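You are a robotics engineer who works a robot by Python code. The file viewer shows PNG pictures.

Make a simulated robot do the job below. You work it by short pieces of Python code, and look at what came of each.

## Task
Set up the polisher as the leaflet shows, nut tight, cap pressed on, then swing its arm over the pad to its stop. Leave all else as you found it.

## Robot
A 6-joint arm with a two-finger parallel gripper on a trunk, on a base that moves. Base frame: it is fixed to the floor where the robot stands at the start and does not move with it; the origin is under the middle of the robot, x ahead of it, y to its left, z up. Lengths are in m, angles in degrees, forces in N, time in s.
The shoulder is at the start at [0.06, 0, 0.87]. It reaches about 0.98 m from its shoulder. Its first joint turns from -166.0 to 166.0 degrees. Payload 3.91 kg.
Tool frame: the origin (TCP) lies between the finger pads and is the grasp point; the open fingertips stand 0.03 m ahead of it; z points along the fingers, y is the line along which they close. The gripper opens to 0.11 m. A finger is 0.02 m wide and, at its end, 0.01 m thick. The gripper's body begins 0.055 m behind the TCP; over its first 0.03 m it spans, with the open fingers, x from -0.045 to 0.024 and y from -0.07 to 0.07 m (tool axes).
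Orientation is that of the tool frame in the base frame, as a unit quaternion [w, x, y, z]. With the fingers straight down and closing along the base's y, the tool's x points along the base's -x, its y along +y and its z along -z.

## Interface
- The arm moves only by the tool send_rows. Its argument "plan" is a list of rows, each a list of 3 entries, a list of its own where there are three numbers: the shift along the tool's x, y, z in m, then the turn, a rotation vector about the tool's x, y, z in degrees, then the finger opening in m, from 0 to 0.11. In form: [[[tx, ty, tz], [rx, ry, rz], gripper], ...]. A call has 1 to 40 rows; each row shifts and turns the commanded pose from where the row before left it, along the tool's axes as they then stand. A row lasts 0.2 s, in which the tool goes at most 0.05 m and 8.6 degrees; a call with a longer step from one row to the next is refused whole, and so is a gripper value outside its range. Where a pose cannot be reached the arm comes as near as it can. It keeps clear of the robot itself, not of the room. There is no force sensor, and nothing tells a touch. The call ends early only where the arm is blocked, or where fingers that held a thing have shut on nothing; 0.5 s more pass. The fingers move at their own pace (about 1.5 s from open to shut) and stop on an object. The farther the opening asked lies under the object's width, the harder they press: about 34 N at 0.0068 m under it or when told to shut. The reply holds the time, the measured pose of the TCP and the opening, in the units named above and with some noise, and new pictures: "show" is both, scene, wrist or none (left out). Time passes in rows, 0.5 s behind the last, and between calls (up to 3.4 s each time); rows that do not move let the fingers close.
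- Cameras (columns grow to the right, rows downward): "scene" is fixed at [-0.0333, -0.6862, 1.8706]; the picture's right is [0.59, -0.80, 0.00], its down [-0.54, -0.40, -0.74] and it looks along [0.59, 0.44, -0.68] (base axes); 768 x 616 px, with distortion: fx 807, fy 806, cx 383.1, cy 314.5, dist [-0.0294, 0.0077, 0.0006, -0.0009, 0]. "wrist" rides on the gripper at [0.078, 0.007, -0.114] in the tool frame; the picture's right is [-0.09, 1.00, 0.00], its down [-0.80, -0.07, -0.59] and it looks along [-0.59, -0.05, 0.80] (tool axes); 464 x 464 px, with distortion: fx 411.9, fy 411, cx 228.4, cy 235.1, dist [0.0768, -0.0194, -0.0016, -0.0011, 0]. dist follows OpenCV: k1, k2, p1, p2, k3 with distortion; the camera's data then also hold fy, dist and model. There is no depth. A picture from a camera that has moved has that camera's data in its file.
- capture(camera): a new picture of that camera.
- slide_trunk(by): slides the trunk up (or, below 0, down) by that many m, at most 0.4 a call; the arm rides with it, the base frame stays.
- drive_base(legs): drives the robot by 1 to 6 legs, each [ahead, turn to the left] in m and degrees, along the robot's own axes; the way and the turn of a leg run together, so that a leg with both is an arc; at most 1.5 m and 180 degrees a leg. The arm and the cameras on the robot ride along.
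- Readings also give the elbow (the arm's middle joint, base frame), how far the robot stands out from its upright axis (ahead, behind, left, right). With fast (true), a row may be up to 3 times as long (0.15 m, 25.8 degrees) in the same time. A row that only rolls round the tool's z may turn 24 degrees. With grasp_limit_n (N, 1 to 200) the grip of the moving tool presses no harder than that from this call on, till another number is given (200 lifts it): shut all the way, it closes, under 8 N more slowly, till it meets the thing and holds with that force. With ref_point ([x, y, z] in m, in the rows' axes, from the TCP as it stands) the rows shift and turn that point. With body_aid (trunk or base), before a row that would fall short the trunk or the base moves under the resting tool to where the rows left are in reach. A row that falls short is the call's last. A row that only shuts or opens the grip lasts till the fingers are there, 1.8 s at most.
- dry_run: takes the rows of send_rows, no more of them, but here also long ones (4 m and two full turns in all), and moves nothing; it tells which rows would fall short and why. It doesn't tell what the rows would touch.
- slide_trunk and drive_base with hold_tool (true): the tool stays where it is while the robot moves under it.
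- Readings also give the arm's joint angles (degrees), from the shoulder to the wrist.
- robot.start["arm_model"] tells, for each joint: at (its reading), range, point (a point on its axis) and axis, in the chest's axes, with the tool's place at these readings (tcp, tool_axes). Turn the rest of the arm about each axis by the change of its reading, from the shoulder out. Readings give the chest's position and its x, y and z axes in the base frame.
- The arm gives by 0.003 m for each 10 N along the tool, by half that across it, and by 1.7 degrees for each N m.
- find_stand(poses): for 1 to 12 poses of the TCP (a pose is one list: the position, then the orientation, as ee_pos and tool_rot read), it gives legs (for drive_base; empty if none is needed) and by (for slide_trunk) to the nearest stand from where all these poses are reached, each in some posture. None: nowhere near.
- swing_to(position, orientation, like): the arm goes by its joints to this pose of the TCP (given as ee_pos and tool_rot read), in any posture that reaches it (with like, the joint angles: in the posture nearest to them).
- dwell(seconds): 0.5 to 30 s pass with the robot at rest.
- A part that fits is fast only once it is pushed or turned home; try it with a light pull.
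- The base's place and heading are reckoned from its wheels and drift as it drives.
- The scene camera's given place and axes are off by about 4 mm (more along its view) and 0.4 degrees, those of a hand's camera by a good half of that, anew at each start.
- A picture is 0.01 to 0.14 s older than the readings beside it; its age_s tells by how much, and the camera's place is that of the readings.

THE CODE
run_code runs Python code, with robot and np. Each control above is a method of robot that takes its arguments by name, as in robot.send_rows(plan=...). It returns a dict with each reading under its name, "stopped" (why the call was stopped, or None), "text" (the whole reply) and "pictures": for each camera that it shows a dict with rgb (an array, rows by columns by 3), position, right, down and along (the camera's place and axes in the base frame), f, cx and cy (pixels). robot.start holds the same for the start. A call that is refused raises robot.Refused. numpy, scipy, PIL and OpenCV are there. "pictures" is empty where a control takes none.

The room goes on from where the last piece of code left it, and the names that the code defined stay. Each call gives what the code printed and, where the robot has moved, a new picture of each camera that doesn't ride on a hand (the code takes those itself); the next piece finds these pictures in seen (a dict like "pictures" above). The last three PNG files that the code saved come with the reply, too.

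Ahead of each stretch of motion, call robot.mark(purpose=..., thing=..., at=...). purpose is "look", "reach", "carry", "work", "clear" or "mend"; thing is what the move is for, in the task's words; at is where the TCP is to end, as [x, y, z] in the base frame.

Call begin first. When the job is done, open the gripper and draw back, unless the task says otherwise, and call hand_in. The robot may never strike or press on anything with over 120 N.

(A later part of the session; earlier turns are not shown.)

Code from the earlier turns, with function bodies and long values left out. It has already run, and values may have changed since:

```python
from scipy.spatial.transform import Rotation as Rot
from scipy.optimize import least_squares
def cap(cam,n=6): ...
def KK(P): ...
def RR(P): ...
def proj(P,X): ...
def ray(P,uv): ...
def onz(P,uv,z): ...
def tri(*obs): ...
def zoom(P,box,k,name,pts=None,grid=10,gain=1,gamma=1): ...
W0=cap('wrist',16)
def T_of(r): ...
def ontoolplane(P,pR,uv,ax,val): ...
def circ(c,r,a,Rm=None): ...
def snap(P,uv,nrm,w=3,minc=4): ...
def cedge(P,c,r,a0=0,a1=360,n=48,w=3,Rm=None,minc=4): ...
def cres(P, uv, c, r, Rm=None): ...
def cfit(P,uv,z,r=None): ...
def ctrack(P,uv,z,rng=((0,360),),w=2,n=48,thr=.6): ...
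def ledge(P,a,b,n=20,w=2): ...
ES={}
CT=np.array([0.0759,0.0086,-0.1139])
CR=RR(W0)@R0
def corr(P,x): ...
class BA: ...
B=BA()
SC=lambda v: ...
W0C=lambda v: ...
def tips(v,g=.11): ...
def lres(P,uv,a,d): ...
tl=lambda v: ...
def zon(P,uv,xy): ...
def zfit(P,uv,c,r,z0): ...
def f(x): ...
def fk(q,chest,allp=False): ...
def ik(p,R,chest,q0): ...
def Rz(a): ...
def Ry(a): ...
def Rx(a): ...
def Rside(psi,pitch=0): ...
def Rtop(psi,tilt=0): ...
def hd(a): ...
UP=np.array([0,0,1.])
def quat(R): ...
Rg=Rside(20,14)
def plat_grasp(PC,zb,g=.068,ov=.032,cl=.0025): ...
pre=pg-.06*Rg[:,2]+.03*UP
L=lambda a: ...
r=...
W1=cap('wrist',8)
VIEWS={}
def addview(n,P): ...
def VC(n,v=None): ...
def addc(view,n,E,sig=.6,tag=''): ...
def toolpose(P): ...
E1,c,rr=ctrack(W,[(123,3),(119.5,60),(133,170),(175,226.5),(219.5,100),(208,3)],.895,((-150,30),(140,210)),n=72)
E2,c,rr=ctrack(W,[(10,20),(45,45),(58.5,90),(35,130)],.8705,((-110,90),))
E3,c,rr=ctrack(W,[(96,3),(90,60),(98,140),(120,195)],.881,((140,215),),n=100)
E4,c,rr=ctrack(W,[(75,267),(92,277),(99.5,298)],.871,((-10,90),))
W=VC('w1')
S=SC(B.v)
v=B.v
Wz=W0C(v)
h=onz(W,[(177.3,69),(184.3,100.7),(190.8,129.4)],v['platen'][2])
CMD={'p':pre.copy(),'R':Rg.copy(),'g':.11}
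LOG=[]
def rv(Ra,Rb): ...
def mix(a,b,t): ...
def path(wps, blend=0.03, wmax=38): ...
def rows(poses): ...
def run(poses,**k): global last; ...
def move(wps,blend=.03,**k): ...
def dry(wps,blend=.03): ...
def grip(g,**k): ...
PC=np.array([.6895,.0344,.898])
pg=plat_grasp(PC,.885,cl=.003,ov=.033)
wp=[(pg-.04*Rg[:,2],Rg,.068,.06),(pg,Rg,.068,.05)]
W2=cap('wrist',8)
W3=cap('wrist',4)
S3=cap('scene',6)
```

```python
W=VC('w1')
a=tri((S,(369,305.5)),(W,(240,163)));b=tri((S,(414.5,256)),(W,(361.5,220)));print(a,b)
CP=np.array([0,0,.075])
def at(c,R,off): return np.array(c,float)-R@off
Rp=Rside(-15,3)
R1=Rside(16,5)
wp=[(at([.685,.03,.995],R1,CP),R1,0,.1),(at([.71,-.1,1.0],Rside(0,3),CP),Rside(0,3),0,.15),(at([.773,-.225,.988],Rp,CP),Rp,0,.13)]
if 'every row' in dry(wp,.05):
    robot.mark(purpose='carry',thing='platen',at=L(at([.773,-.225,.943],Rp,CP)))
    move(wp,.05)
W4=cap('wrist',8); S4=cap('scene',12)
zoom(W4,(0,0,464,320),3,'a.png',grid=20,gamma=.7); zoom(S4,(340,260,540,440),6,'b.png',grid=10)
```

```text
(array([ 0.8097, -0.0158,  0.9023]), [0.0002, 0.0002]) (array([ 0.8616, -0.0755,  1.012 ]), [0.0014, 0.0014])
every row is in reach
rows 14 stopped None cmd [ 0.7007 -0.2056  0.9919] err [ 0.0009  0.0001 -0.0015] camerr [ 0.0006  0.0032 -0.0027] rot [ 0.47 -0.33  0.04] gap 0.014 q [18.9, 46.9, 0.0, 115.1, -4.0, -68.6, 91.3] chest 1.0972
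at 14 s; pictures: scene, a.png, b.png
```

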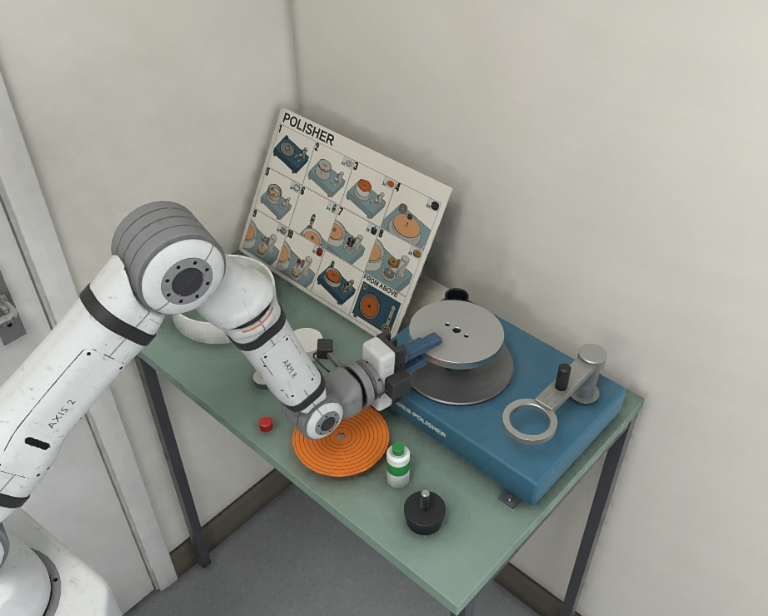

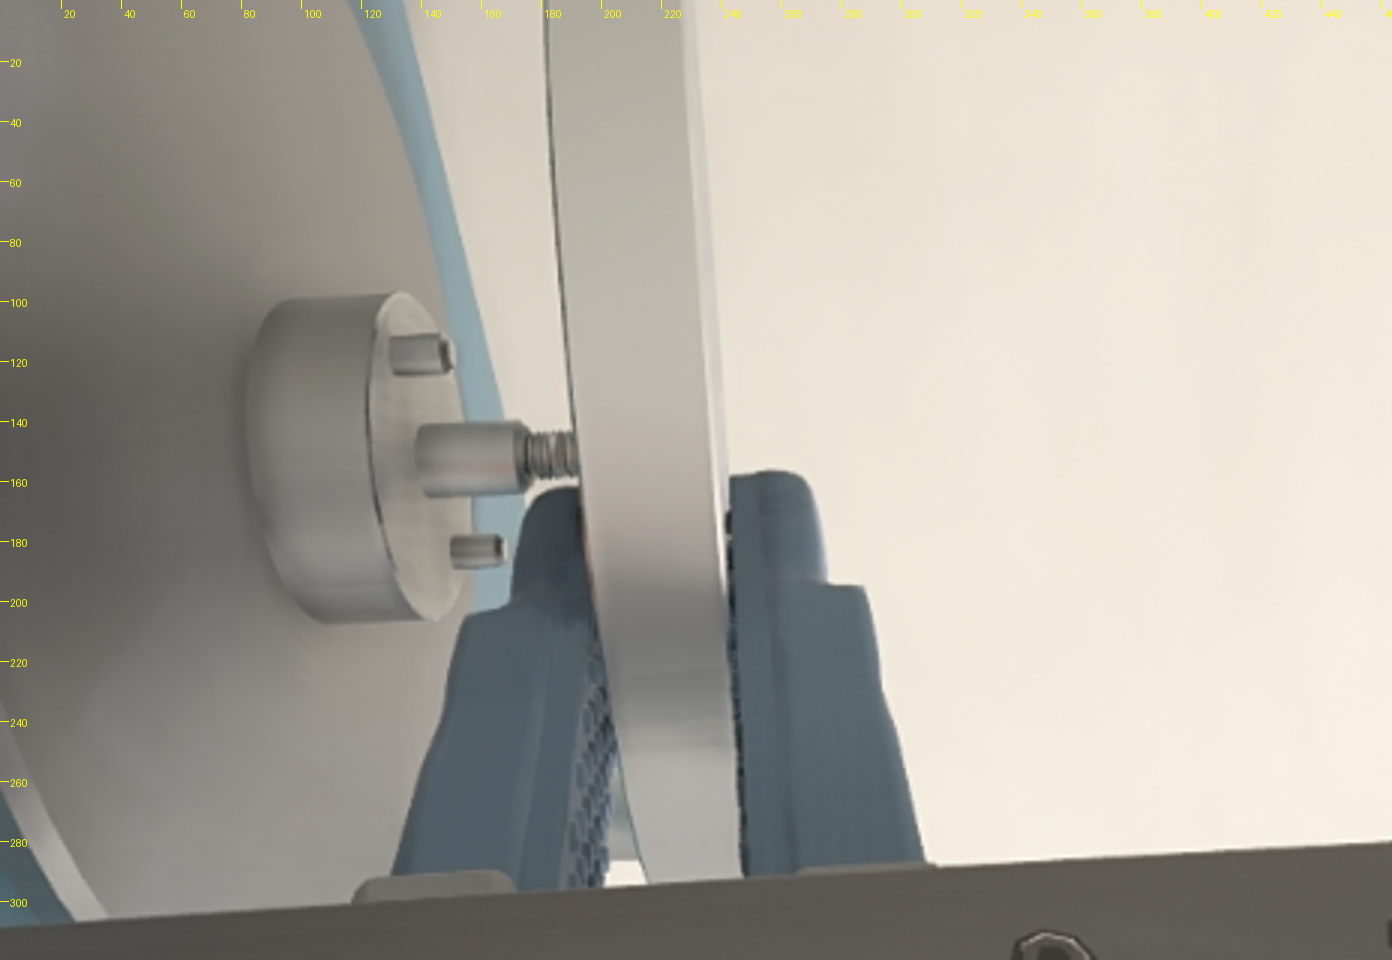

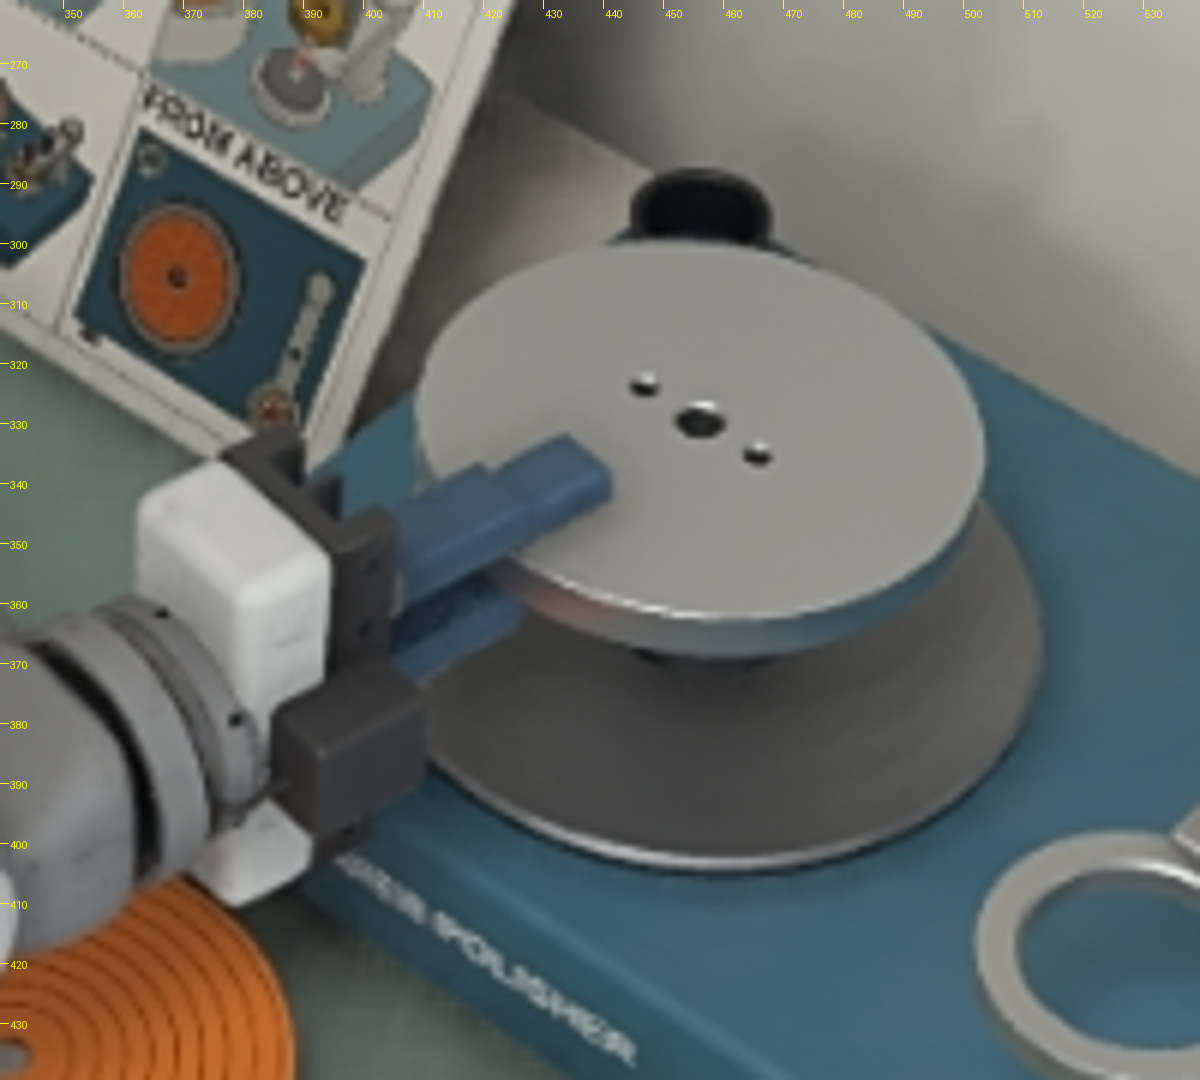

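```python
CT=np.array([0.0779,0.0072,-0.1143])
PT=dict(W0); PT['position']=CT.copy(); PT['right'],PT['down'],PT['along']=CR
TC=lambda v=None:corr(PT,(B.v if v is None else v)['w'])
def addview(n,P,s=.0008):
    VIEWS[n]=P; B.var('e_'+n,np.zeros(6)); B.terms['pe_'+n]=lambda v:v['e_'+n]/np.r_[[s]*3,[np.radians(.08)]*3]
def VT(n,v=None):
    C=VC(n,v);T=TC(v);R=RR(C).T@RR(T);return C['position']-R@T['position'],R
addview('w0',W0,.0012); addview('w1',W1); addview('w4',W4)
W0C=lambda v:VC('w0',v)
I0=(np.zeros(3),np.eye(3))
B.terms['wf']=lambda v:(proj(TC(v),tips(v))-[(372.3,146.6),(366.4,192.5),(76.7,170.5),(91.4,212.3)])/.7
B.terms['wf2']=lambda v:np.r_[ontoolplane(TC(v),I0,[(413.3,281.5)],1,.055)[0,0]+v['fing'][0],ontoolplane(TC(v),I0,[(46.3,304.5)],1,-.055)[0,0]+v['fing'][0]]/.0004
W=VC('w4')
Eh,c,rr=ctrack(W,[(132,97),(122,140),(130,192),(143,206),(156.5,170),(145,106)],.934,((0,360),),n=60);print(c,rr,len(Eh))
B.var('hub',np.r_[c,rr]); addc('w4','hub',Eh)
B.terms['s_hub']=lambda v:cres(SC(v),ES['hub'],v['hub'][:3],v['hub'][3])/.5
# held platen
SS=lambda Sx:{**SC(B.v),'rgb':Sx['rgb']}
Rt=lambda x:Rot.from_rotvec([x[0],x[1],0]).as_matrix()
uv=np.array([(408.7,328),(420,309),(452,299.3),(490,313),(503.7,335),(490,354.5),(458,362.5)])
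t0=Rot.from_matrix(Rz(-15)@Ry(3.7)@Rz(15)).as_rotvec()[:2]
o=least_squares(lambda x:cres(S,uv,[x[0],x[1],.993],x[2],Rt(t0)),[.773,-.225,.075]);print(o.x,o.fun)
c=np.r_[o.x[:2],.993]
Ep=np.vstack([cedge(SS(S4),c,o.x[2],-65,115,40,1.5,Rt(t0)),cedge(SS(S4),c,o.x[2],185,290,20,1.5,Rt(t0))])
Eb=snap(W4,[(181,10),(182.5,40),(185,70),(188,100),(190.5,130),(194,175),(198,205),(203,240),(210,275)],np.tile([1.,0],(9,1)),3)
Et=snap(W4,[(227,10),(229,40),(231.5,70),(234,100),(236,130)],np.tile([1.,0],(5,1)),2)
B.var('held',np.r_[c,t0,.014])
B.terms['s4_held']=lambda v:cres(SC(v),Ep,v['held'][:3],v['platen'][3],Rt(v['held'][3:5]))/.5
B.terms['w4_held']=lambda v:np.r_[cres(VC('w4',v),Eb,v['held'][:3]-Rt(v['held'][3:5])[:,2]*v['held'][5],.075,Rt(v['held'][3:5]))/1.,(v['held'][5]-.014)/.0002]
def heldf(v):
    p,R=VT('w4',v); n=Rt(v['held'][3:5])[:,2]
    return np.r_[((p+.012*R[:,2]-v['held'][:3])@n+.007)/.0003,(R.T@n)[[0,2]]/.01]
B.terms['f_held']=heldf
B.solve(); v=B.v; S=SC(v); W=VC('w4')
zoom(W4,(70,80,250,220),7,'a.png',pts=np.vstack([Eh,Eb,Et])); zoom(S4,(400,290,510,375),12,'b.png',pts=Ep,grid=5)
```

```text
[ 0.7902 -0.2451  0.934 ] 0.02951248272877377 37
[ 0.7664 -0.2232  0.0741] [ 0.2486 -0.5425  0.5871 -0.5627  0.6165 -0.6248  0.2217]
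cost 33.11033598895199 624
s [-0.0019 -0.0029  0.0004  0.0019  0.0064 -0.0034] +- [0.0031 0.0027 0.0042 0.0021 0.0024 0.0019]
w [ 0.0025 -0.0006  0.0006 -0.0012  0.0066  0.0012] +- [0.0003 0.0007 0.0007 0.0023 0.0017 0.0013]
pad [ 0.5578 -0.1531  0.8883  0.0747] +- [0.001  0.0009 0.0012 0.0003]
platen [0.6896 0.0338 0.898  0.0747] +- [0.0013 0.0009 0.0011 0.0003]
gw [0.5905 0.04   0.8733 0.0189] +- [0.0011 0.0008 0.0012 0.0001]
yw [ 0.5966 -0.0662  0.8737  0.0258] +- [0.0011 0.0008 0.0011 0.0002]
cap [ 0.5174 -0.0309  0.8763  0.0102] +- [0.001  0.0008 0.0014 0.0003]
fing [0.0096 0.0278] +- [0.0001 0.0009]
tab [ 0.8676  0.4837 -0.1015] +- [0.0067 0.0025 0.0025]
e_w1 [-0.0002 -0.001  -0.0002 -0.0002  0.0005  0.0002] +- [0.0007 0.0009 0.0006 0.0013 0.0013 0.0012]
holder [ 0.8896 -0.1488  0.9408  0.0204] +- [0.0022 0.0013 0.0015 0.0005]
e_w0 [-0.0013 -0.0001 -0.0011 -0.0004  0.0004  0.0002] +- [0.001  0.001  0.0011 0.0013 0.0013 0.0012]
e_w4 [-0.      0.0002 -0.0001  0.0001  0.0005  0.0002] +- [0.0007 0.0007 0.0007 0.0014 0.0014 0.0013]
hub [ 0.7681 -0.2292  0.9437  0.026 ] +- [0.0014 0.0011 0.0009 0.0002]
held [ 0.7676 -0.2237  0.9935  0.0152  0.0588  0.0139] +- [0.0013 0.0012 0.0009 0.0041 0.0036 0.0002]
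{}
at 14 s; pictures: a.png, b.png
```

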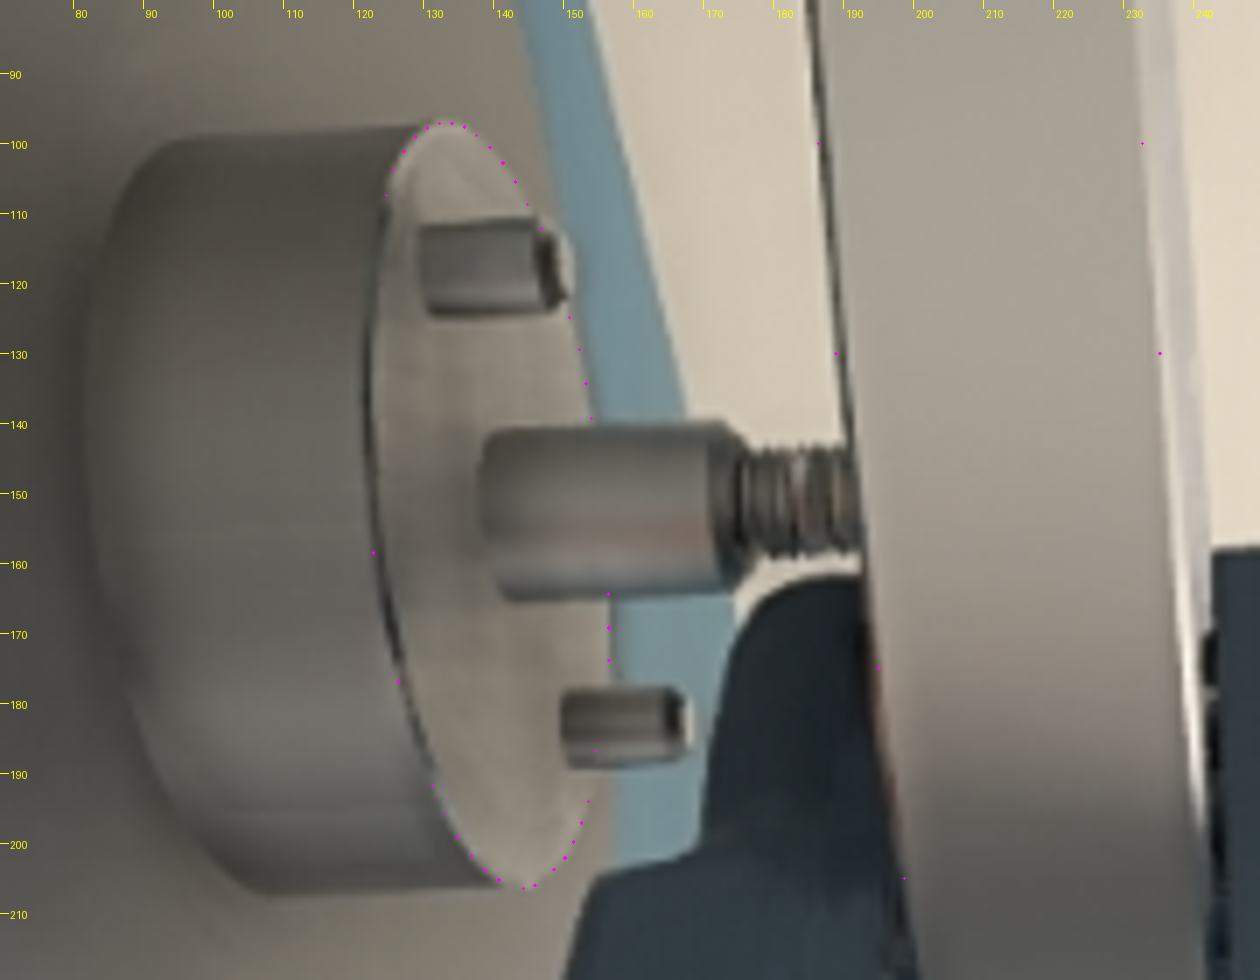

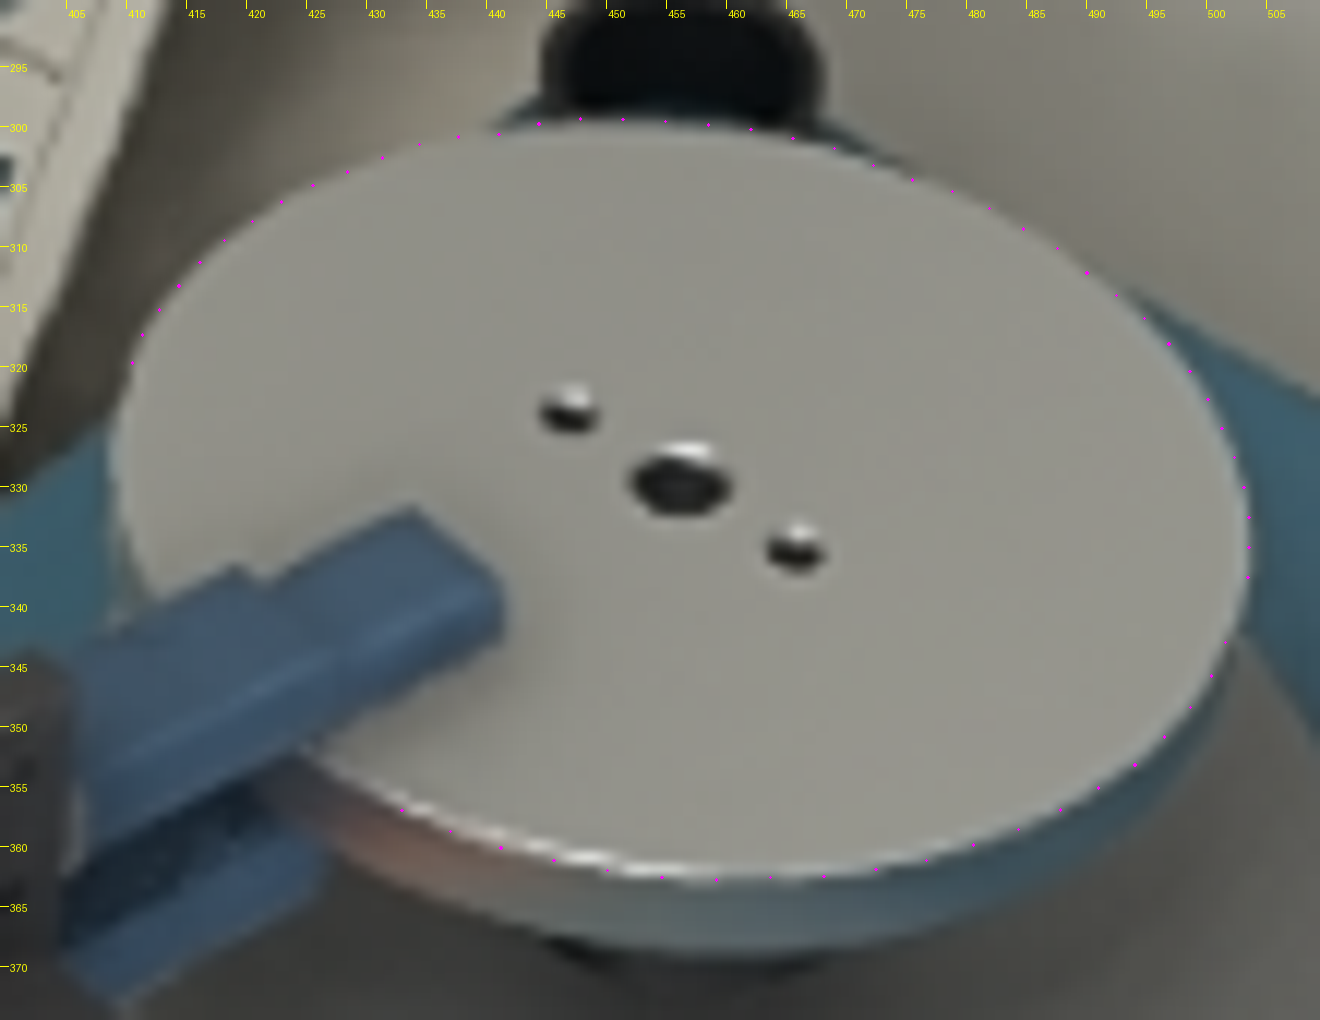

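```python
hub=v['hub'][:3].copy()
pa=tri((S,(448.3,344.2)),(W,(149.5,117.6)));pb=tri((S,(466.8,355.2)),(W,(167.5,183.2)));print(pa,pb,(pa[0]+pb[0])/2,np.degrees(np.arctan2(*(pa[0]-pb[0])[[1,0]])))
for a in (81,84.3,88): print(a,proj(W,[hub+.019*hd(a)+.008*UP,hub-.019*hd(a)+.008*UP,hub+.008*UP]).ravel())
Rh=Rt(v['held'][3:5]); h=ontoolplane(S,(v['held'][:3],Rh),[(446.9,323.6),(456.2,329.4),(465.7,335.1)],2,0);print(h,np.degrees(np.arctan2(*(h[0]-h[2])[[1,0]])))
p,R=VT('w4');print(p,last['ee_pos'],'platen centre in tool',R.T@(v['held'][:3]-.007*Rh[:,2]-p))
print('shoulder',zon(W,(172,140),hub),zon(W,(176,143),hub),'stud top',zon(S,(458.3,340.3),hub),'hub bottom',zfit(W,(81.5,140),hub,.026,.92),zfit(S,ES['well'],hub,.09,.92))
```

```text
(array([ 0.7693, -0.2102,  0.9527]), [0.0002, 0.0002]) (array([ 0.7656, -0.2478,  0.9529]), [0.0001, 0.0001]) [ 0.7675 -0.229   0.9528] 84.33342256214922
81 [147.8323 116.2276 165.1025 184.2991 157.0782 152.5689]
84.3 [147.3782 117.4363 165.4408 183.0149 157.0782 152.5689]
88 [146.9063 118.9523 165.7864 181.4739 157.0782 152.5689]
[[ 0.0034  0.0196  0.    ]
 [ 0.001   0.0005  0.    ]
 [-0.0009 -0.0184  0.    ]] 83.59550726139233
[ 0.701  -0.2045  0.9905] [0.7016, -0.2055, 0.9904] platen centre in tool [-0.001   0.0002  0.069 ]
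shoulder 0.9597 0.9615 stud top 0.9732 hub bottom 0.9261 0.926
at 14 s; pictures: none, as the robot has not moved
```

```python
CP=np.array([-.001,-.007,.069]); c0=CMD['p']+CMD['R']@CP
Rp=Rside(-14.8,0); c1=c0+[.0007,-.0056,0]
wp=[(at(c1-.004*UP,Rp,CP),Rp,0,.015),(at(c1-.032*UP,Rp,CP),Rp,0,.02)]
robot.mark(purpose='carry',thing='platen',at=L(at(c1-.0375*UP,Rp,CP)))
move(wp,.002)
W5=cap('wrist',4); S5=cap('scene',8)
zoom(W5,(0,0,464,320),3,'a.png',grid=20,gamma=.7); zoom(S5,(340,260,540,440),6,'b.png',grid=10)
```

```text
rows 12 stopped None cmd [ 0.7008 -0.2113  0.9563] err [ 0.0006  0.     -0.0003] camerr [ 0.0008 -0.0006 -0.0013] rot [ 0.07 -0.03  0.13] gap 0.014 q [19.8, 53.4, 0.0, 112.6, -5.1, -76.0, 91.4] chest 1.0972
at 17 s; pictures: scene, a.png, b.png
```

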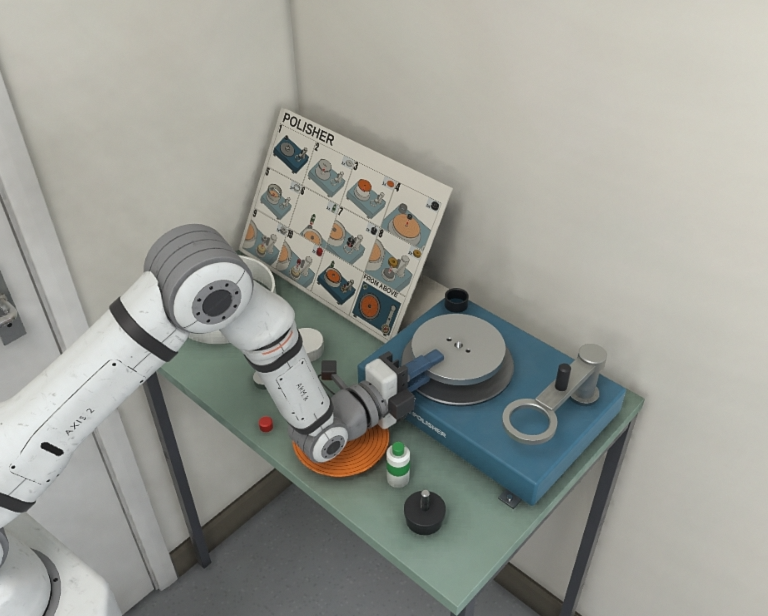

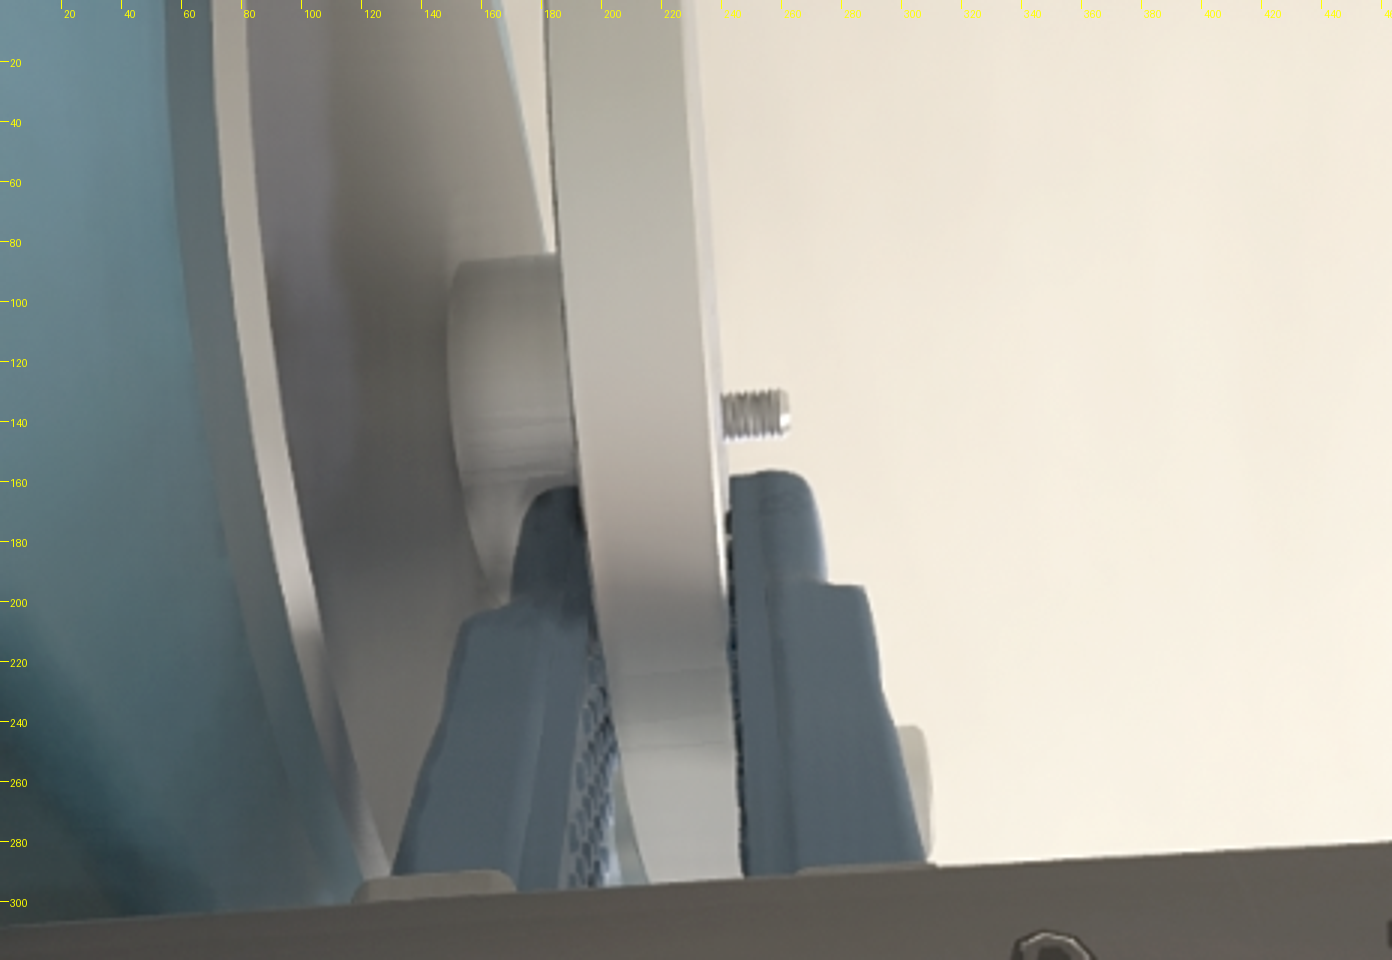

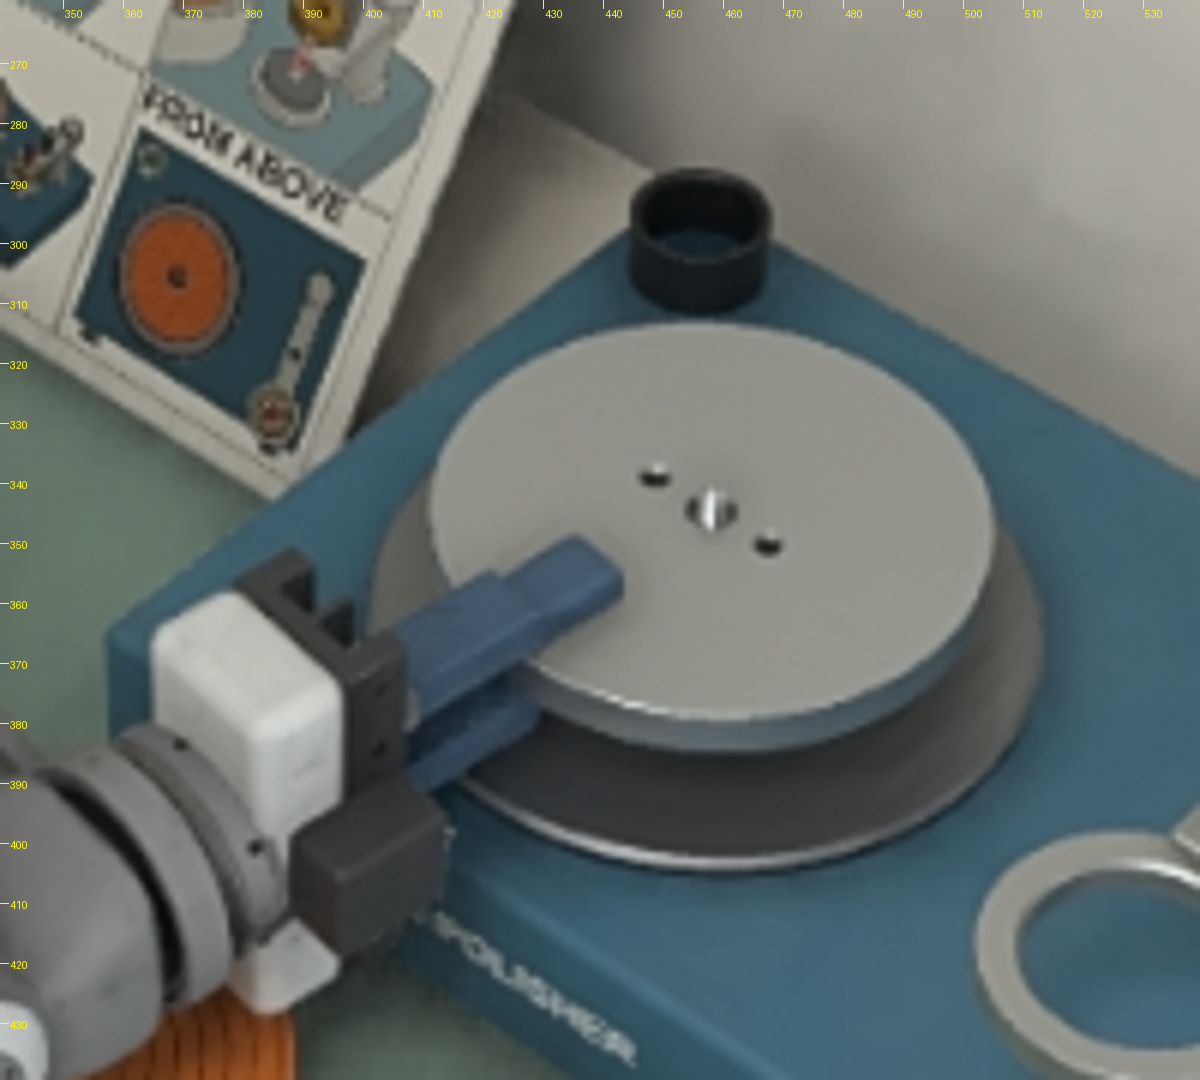

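```python
addview('w5',W5);W=VC('w5');p,R=VT('w5')
print('hub bottom',zfit(W,(148.3,120),hub,.026,.92),'stud top',zon(W,(262.7,136.5),hub),'platen bottom',p+R@CP, tri((W,(262.7,136.5)),(S,(458.3,340.3))))
print('well',zfit(W,(83,140),hub,.0905,.92),zfit(W,(94,140),hub,.089,.92),zfit(W,(66,140),hub,.0905,.92))
print('pivot top',tri((W,(308,265)),(S,(592.2,353.3))))
```

```text
hub bottom 0.9147 stud top 0.9721 platen bottom [ 0.7681 -0.2305  0.9479] (array([ 0.7679, -0.2291,  0.9725]), [0.0006, 0.0006])
well 0.9232 0.9255 0.9189
pivot top (array([ 0.8273, -0.4255,  1.0125]), [0.0004, 0.0004])
at 17 s; pictures: none, as the robot has not moved
```

```python
ps_=CMD['p']-.0058*UP
move([(ps_,Rp,0,.015)])
W6=cap('wrist',4); addview('w6',W6); p,R=VT('w6')
robot.mark(purpose='clear',thing='platen',at=L(ps_-.05*Rp[:,2]))
zoom(W6,(0,0,464,320),3,'a.png',grid=20,gamma=.7)
if abs(rv(Rp,toolpose(W6)[1])[0])<.7:
    grip(.0185)
    move([(ps_-.05*Rp[:,2]+.0005*UP,Rp,.0185,.05)])
    W7=cap('wrist',8); S7=cap('scene',8)
    zoom(W7,(0,0,464,320),3,'b.png',grid=20,gamma=.7); zoom(S7,(340,260,540,440),6,'c.png',grid=10)
```

```text
rows 4 stopped None cmd [ 0.7008 -0.2113  0.9505] err [-0.     -0.0005 -0.0003] camerr [0.0011 0.0006 0.0003] rot [-0.24 -0.    0.09] gap 0.014 q [19.8, 54.2, 0.0, 112.2, -5.2, -76.7, 91.3] chest 1.0972
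rows 1 stopped None cmd [ 0.7008 -0.2113  0.9505] err [ 0.0005 -0.0001  0.001 ] camerr [ 0.0023 -0.0006  0.0009] rot [-0.04 -0.09 -0.04] gap 0.019 q [19.8, 54.1, 0.0, 112.1, -5.2, -76.4, 91.2] chest 1.0973
rows 7 stopped None cmd [ 0.6525 -0.1986  0.951 ] err [ 0.0004 -0.0001  0.0003] camerr [0.0012 0.0006 0.0005] rot [-0.16 -0.04 -0.04] gap 0.019 q [20.3, 52.1, 0.0, 121.0, -5.6, -83.2, 90.7] chest 1.0974
at 21 s; pictures: scene, a.png, b.png, c.png
```

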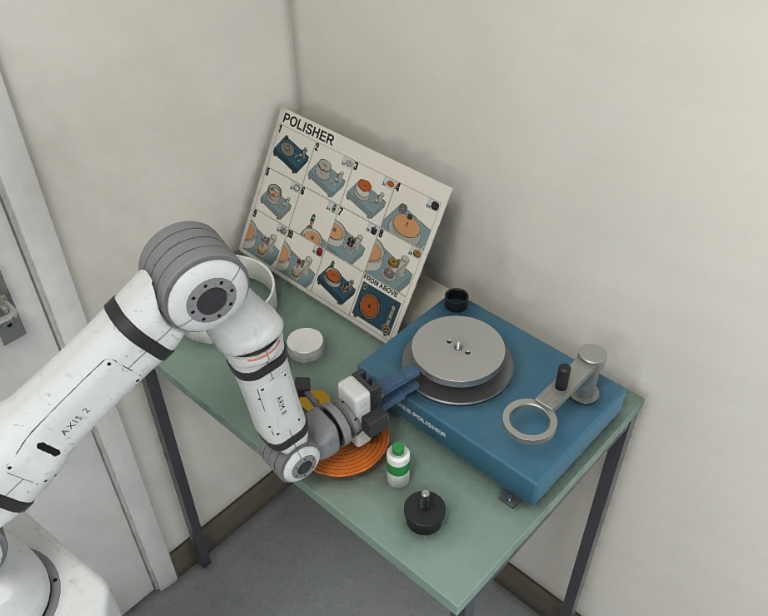

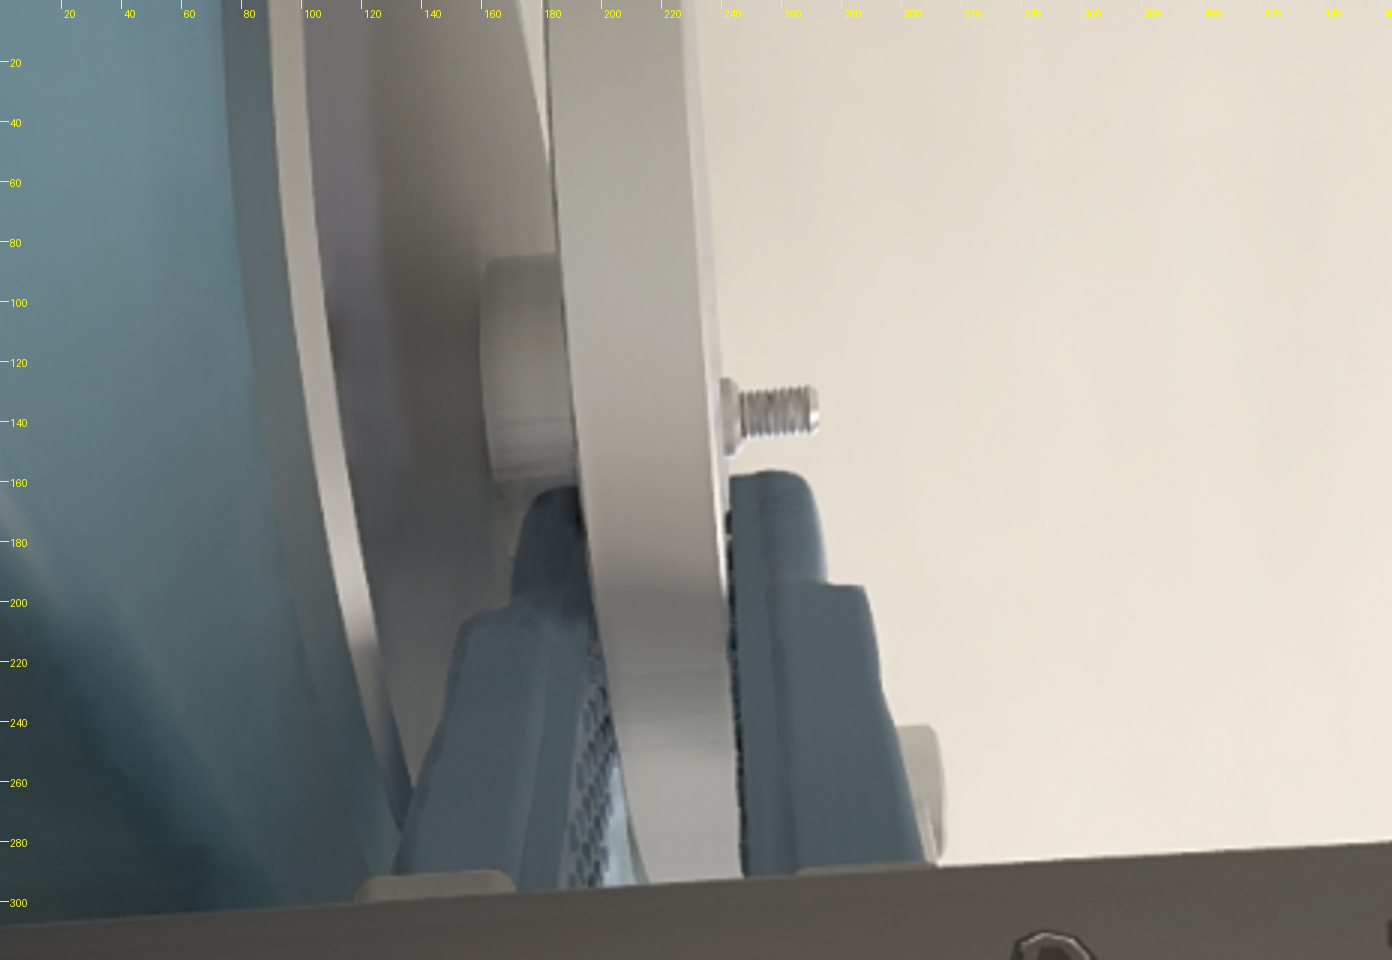

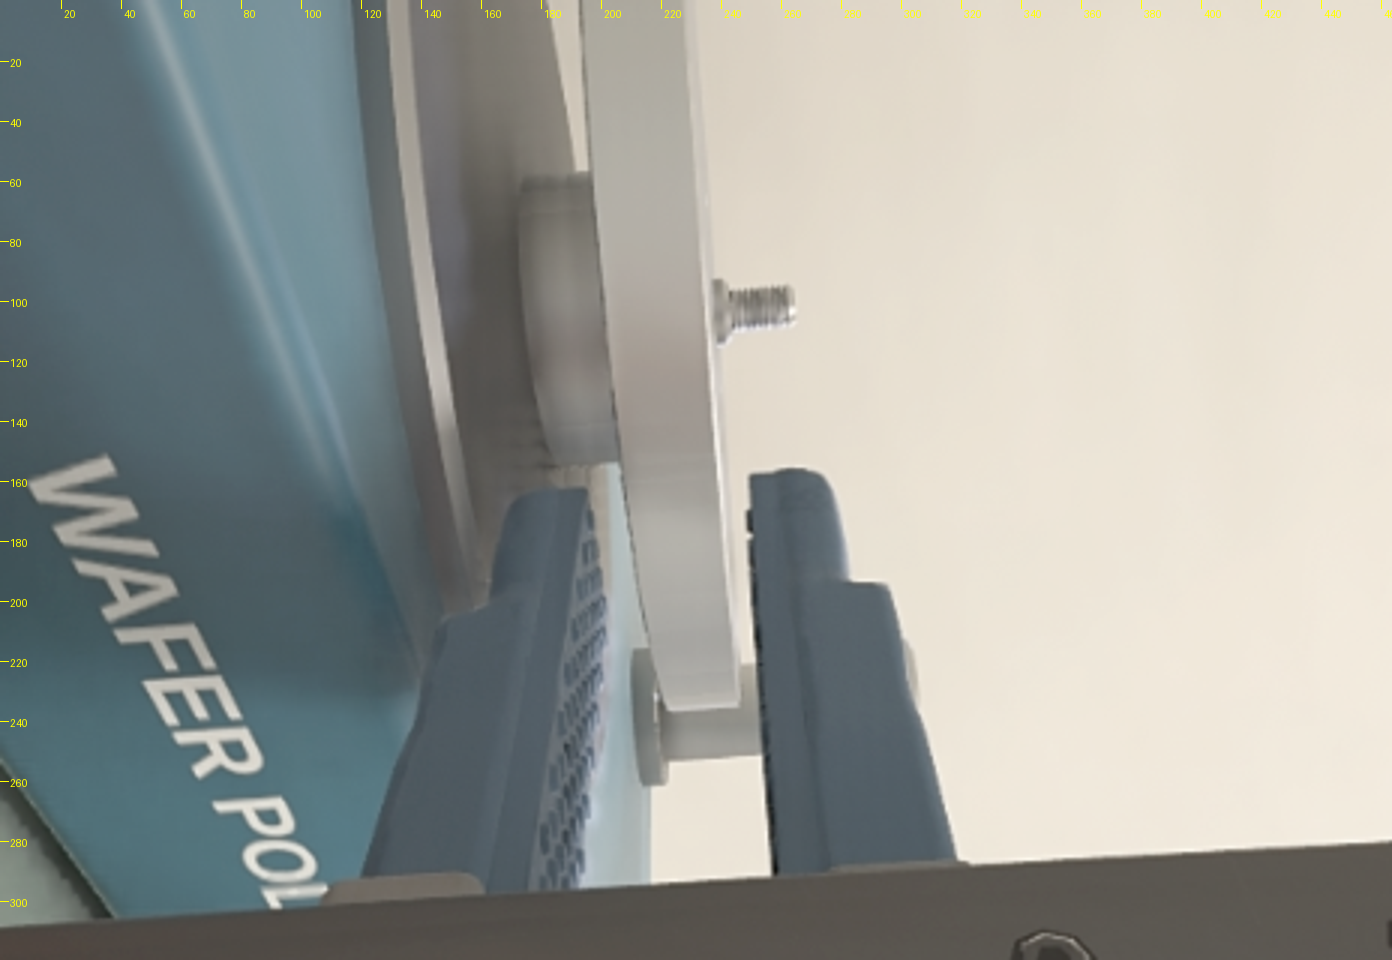

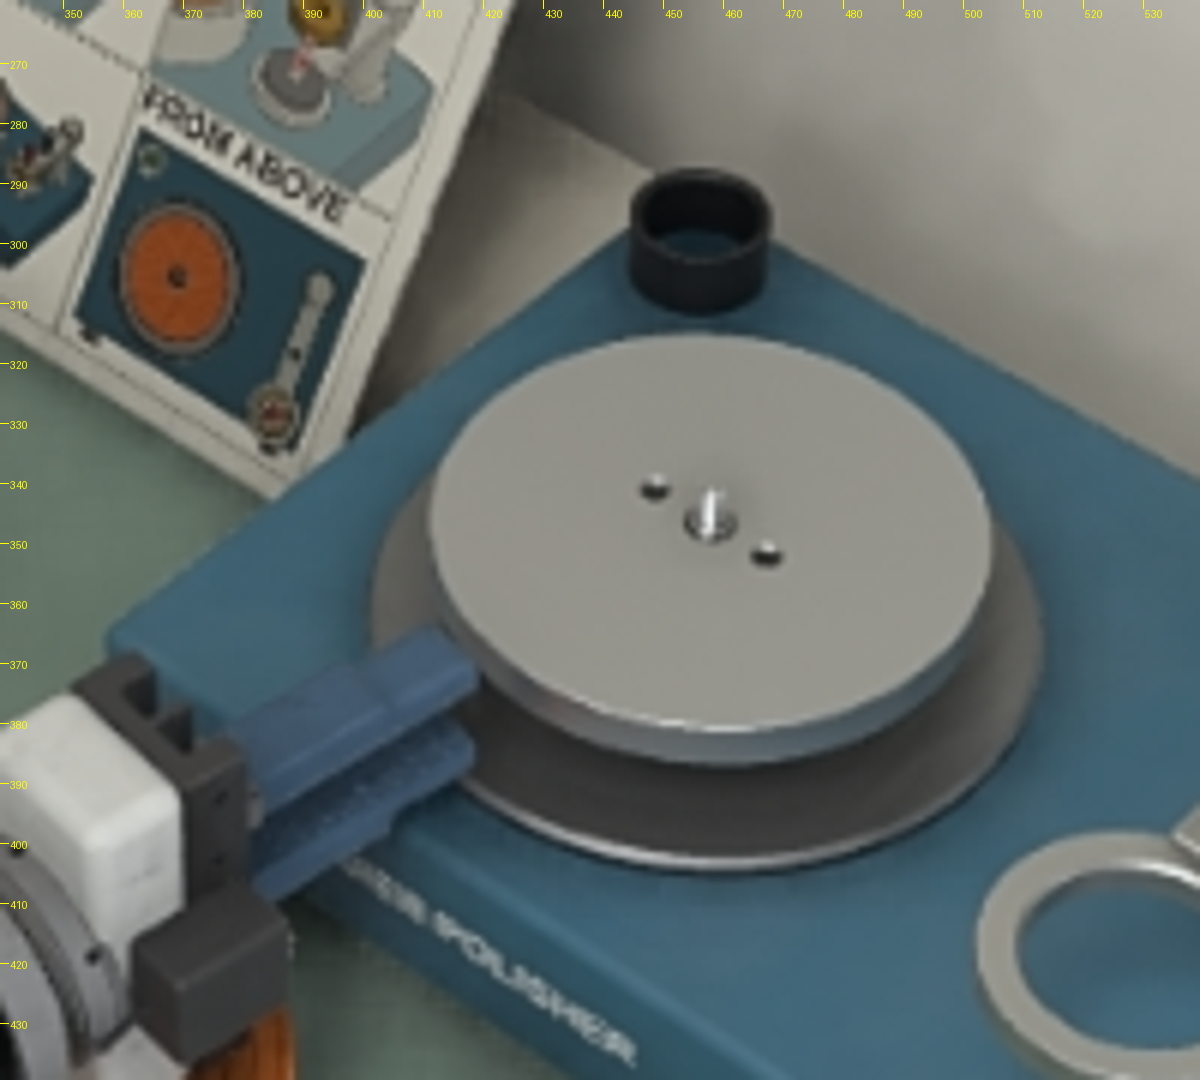

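```python
S=SC(B.v); ZT=.8612
bb=cfit(S,[(386.3,478.5),(397.5,487.5),(408.6,478.5)],ZT);print('bottle',bb[:2],zon(S,(397.7,446),bb[0]),zon(S,(397.7,453),bb[0]))
cb=cfit(S,[(406,520),(424,534.5),(441.8,520)],ZT);print('carrier',cb[:2],zon(S,(424.4,507.5),cb[0]),zon(S,(425,492.7),cb[0]))
rb=cfit(S,[(173,319),(200,341.5),(240,340),(276,301)],ZT);print('ring',rb[:2])
print('arm ring',[cfit(S,ES['armi'],z)[:2] for z in (.99,.995,1.)],'knob',onz(S,(561,386),1.004))
def boxp(x,y,z,n=4): return np.array([[a,b,c] for a in np.linspace(*x,n) for b in np.linspace(*y,n+3) for c in np.linspace(*z,n)])
def handpts(g):
    P=[boxp((-.022,.022),(-.054,.054),(-.1,-.055)),boxp((-.047,-.022),(-.018,.018),(-.09,-.055),2),boxp((.06,.1),(-.008,.022),(-.145,-.1),3)]
    for s in (-1,1):
        P+=[boxp((-.01,.01),(s*g/2,s*(g/2+.01)),(0,.028),3),boxp((-.012,.012),(s*g/2,s*(g/2+.015)),(-.055,0),3)]
    for z in np.linspace(-.1,-.24,8): P.append(circ([0,0,z],.036 if z>-.17 else .045,np.arange(0,360,20)))
    return np.vstack(P)
def dcyl(c,r,z0,z1):
    def f(X):
        a=np.linalg.norm(X[:,:2]-np.array(c[:2]),axis=1)-r;b=np.maximum(X[:,2]-z1,z0-X[:,2]);return np.hypot(np.maximum(a,0),np.maximum(b,0))+np.minimum(np.maximum(a,b),0)
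    return f
def dbox(c,h,R):
    def f(X):
        q=abs((X-np.array(c))@R)-np.array(h);return np.linalg.norm(np.maximum(q,0),axis=1)+np.minimum(q.max(1),0)
    return f
RT=Rz(-5.8)
OB={'table':dbox([.73,-.068,.85],[.25,.41,.0112],RT),'base':dbox([.777,-.287,.892],[.126,.177,.031],RT),'pad':dcyl(B.v['pad'],.075,.885,.8883),'bottle':dcyl(bb[0],.017,.86,.94),
 'carrier':dcyl(cb[0],.03,.86,.89),'cpost':dcyl(cb[0],.006,.86,.927),'ring':dcyl(rb[0],.099,.86,.915),'platen':dcyl(hub,.075,.944,.958),'stud':dcyl(hub,.005,.94,.974),
 'yw':dcyl(B.v['yw'],.026,.86,.874),'gw':dcyl(B.v['gw'],.019,.86,.874),'cap':dcyl(B.v['cap'],.011,.86,.877),'holder':dcyl(B.v['holder'],.021,.92,.941),
 'arm':dbox([.74,-.416,.997],[.11,.02,.012],RT),'armring':dcyl([.672,-.41],.04,.985,.998),'knob':dcyl([.75,-.417],.009,1,1.04),'pivot':dcyl([.827,-.4255],.022,.92,1.013),
 'leaflet':dbox([.89,.125,1.02],[.005,.205,.18],RT@Ry(27)),'wall':dbox([1.09,-.1,1.2],[.1,1,1],RT),'stand1':dcyl(B.v['platen'],.033,.86,.885),'stand2':dcyl(B.v['pad'],.033,.86,.885)}
def clear(poses,skip=(),extra=None):
    res={}
    for i,(p,R,g) in enumerate(poses):
        X=p+(handpts(g) if extra is None else np.vstack([handpts(g),extra]))@R.T
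        for n,f in OB.items():
            if n in skip: continue
            d=f(X).min()
            if d<.03 and d<res.get(n,(9,))[0]: res[n]=(round(float(d),4),i)
    print('clearance',res,'of',len(poses)); return res
padc=np.array([.5575,-.1535,.8866]); Rq=Rside(10,1)
pq=padc-(.075+.028-.018)*Rq[:,2]; ppre=pq-.034*Rq[:,2]
wp=[(np.array([.55,-.172,.975]),Rside(-5,2),.022,.15),(ppre+[-.004,0,.06],Rside(10,2),.022,.15),(ppre,Rq,.022,.08)]
clear(path(wp,.03)); dry(wp,.03); clear([(pq,Rq,.022)])
```

```text
bottle (array([ 0.5617, -0.2597,  0.8612]), np.float64(0.016903468486243595)) 0.9396 0.9232
carrier (array([ 0.5266, -0.3325,  0.8612]), np.float64(0.02602027609686671)) 0.89 0.9262
ring (array([0.6835, 0.2276, 0.8612]), np.float64(0.09616149902898793))
arm ring [(array([ 0.6794, -0.404 ,  0.99  ]), np.float64(0.029115425201268384)), (array([ 0.6753, -0.4056,  0.995 ]), np.float64(0.02895046486632191)), (array([ 0.6713, -0.4072,  1.    ]), np.float64(0.028785504531421997))] knob [ 0.7489 -0.4156  1.004 ]
clearance {'base': (0.0099, 0), 'pad': (0.0119, 0), 'bottle': (0.0174, 0), 'platen': (0.0297, 0), 'stand2': (0.0153, 0), 'table': (0.006, 11)} of 12
every row is in reach
clearance {'table': (0.0009, 0), 'pad': (0.0082, 0), 'stand2': (0.0246, 0)} of 1
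at 21 s; pictures: scene
```

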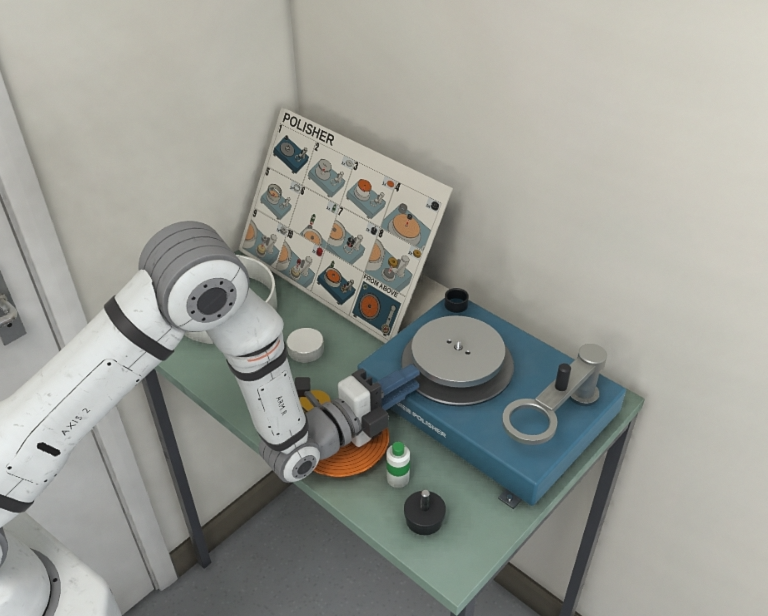

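```python
wp=[(np.array([.55,-.172,.975]),Rside(-5,2),.015,.15),(ppre+[-.004,0,.06],Rside(10,2),.015,.15),(ppre,Rq,.015,.08)]
robot.mark(purpose='reach',thing='pad',at=L(pq))
move(wp,.03)
W8=cap('wrist',8); addview('w8',W8); W=VC('w8')
pp=B.v['pad']
zoom(W8,(0,0,464,320),3,'a.png',grid=20,gamma=.7,pts=np.vstack([proj(W,circ(pp[:3],.075,np.arange(0,360,8))),proj(W,circ(bb[0],.017,np.arange(0,360,20))),proj(W,circ(cb[0],.026,np.arange(0,360,20)))]))
```

```text
rows 12 stopped None cmd [ 0.4403 -0.1742  0.8887] err [0.0014 0.0001 0.0013] camerr [0.0022 0.0004 0.0015] rot [ 0.1  -0.18 -0.33] gap 0.0149 q [49.6, 61.8, 0.0, 138.8, -60.8, -99.2, 71.8] chest 1.0974
at 23 s; pictures: scene, a.png
```

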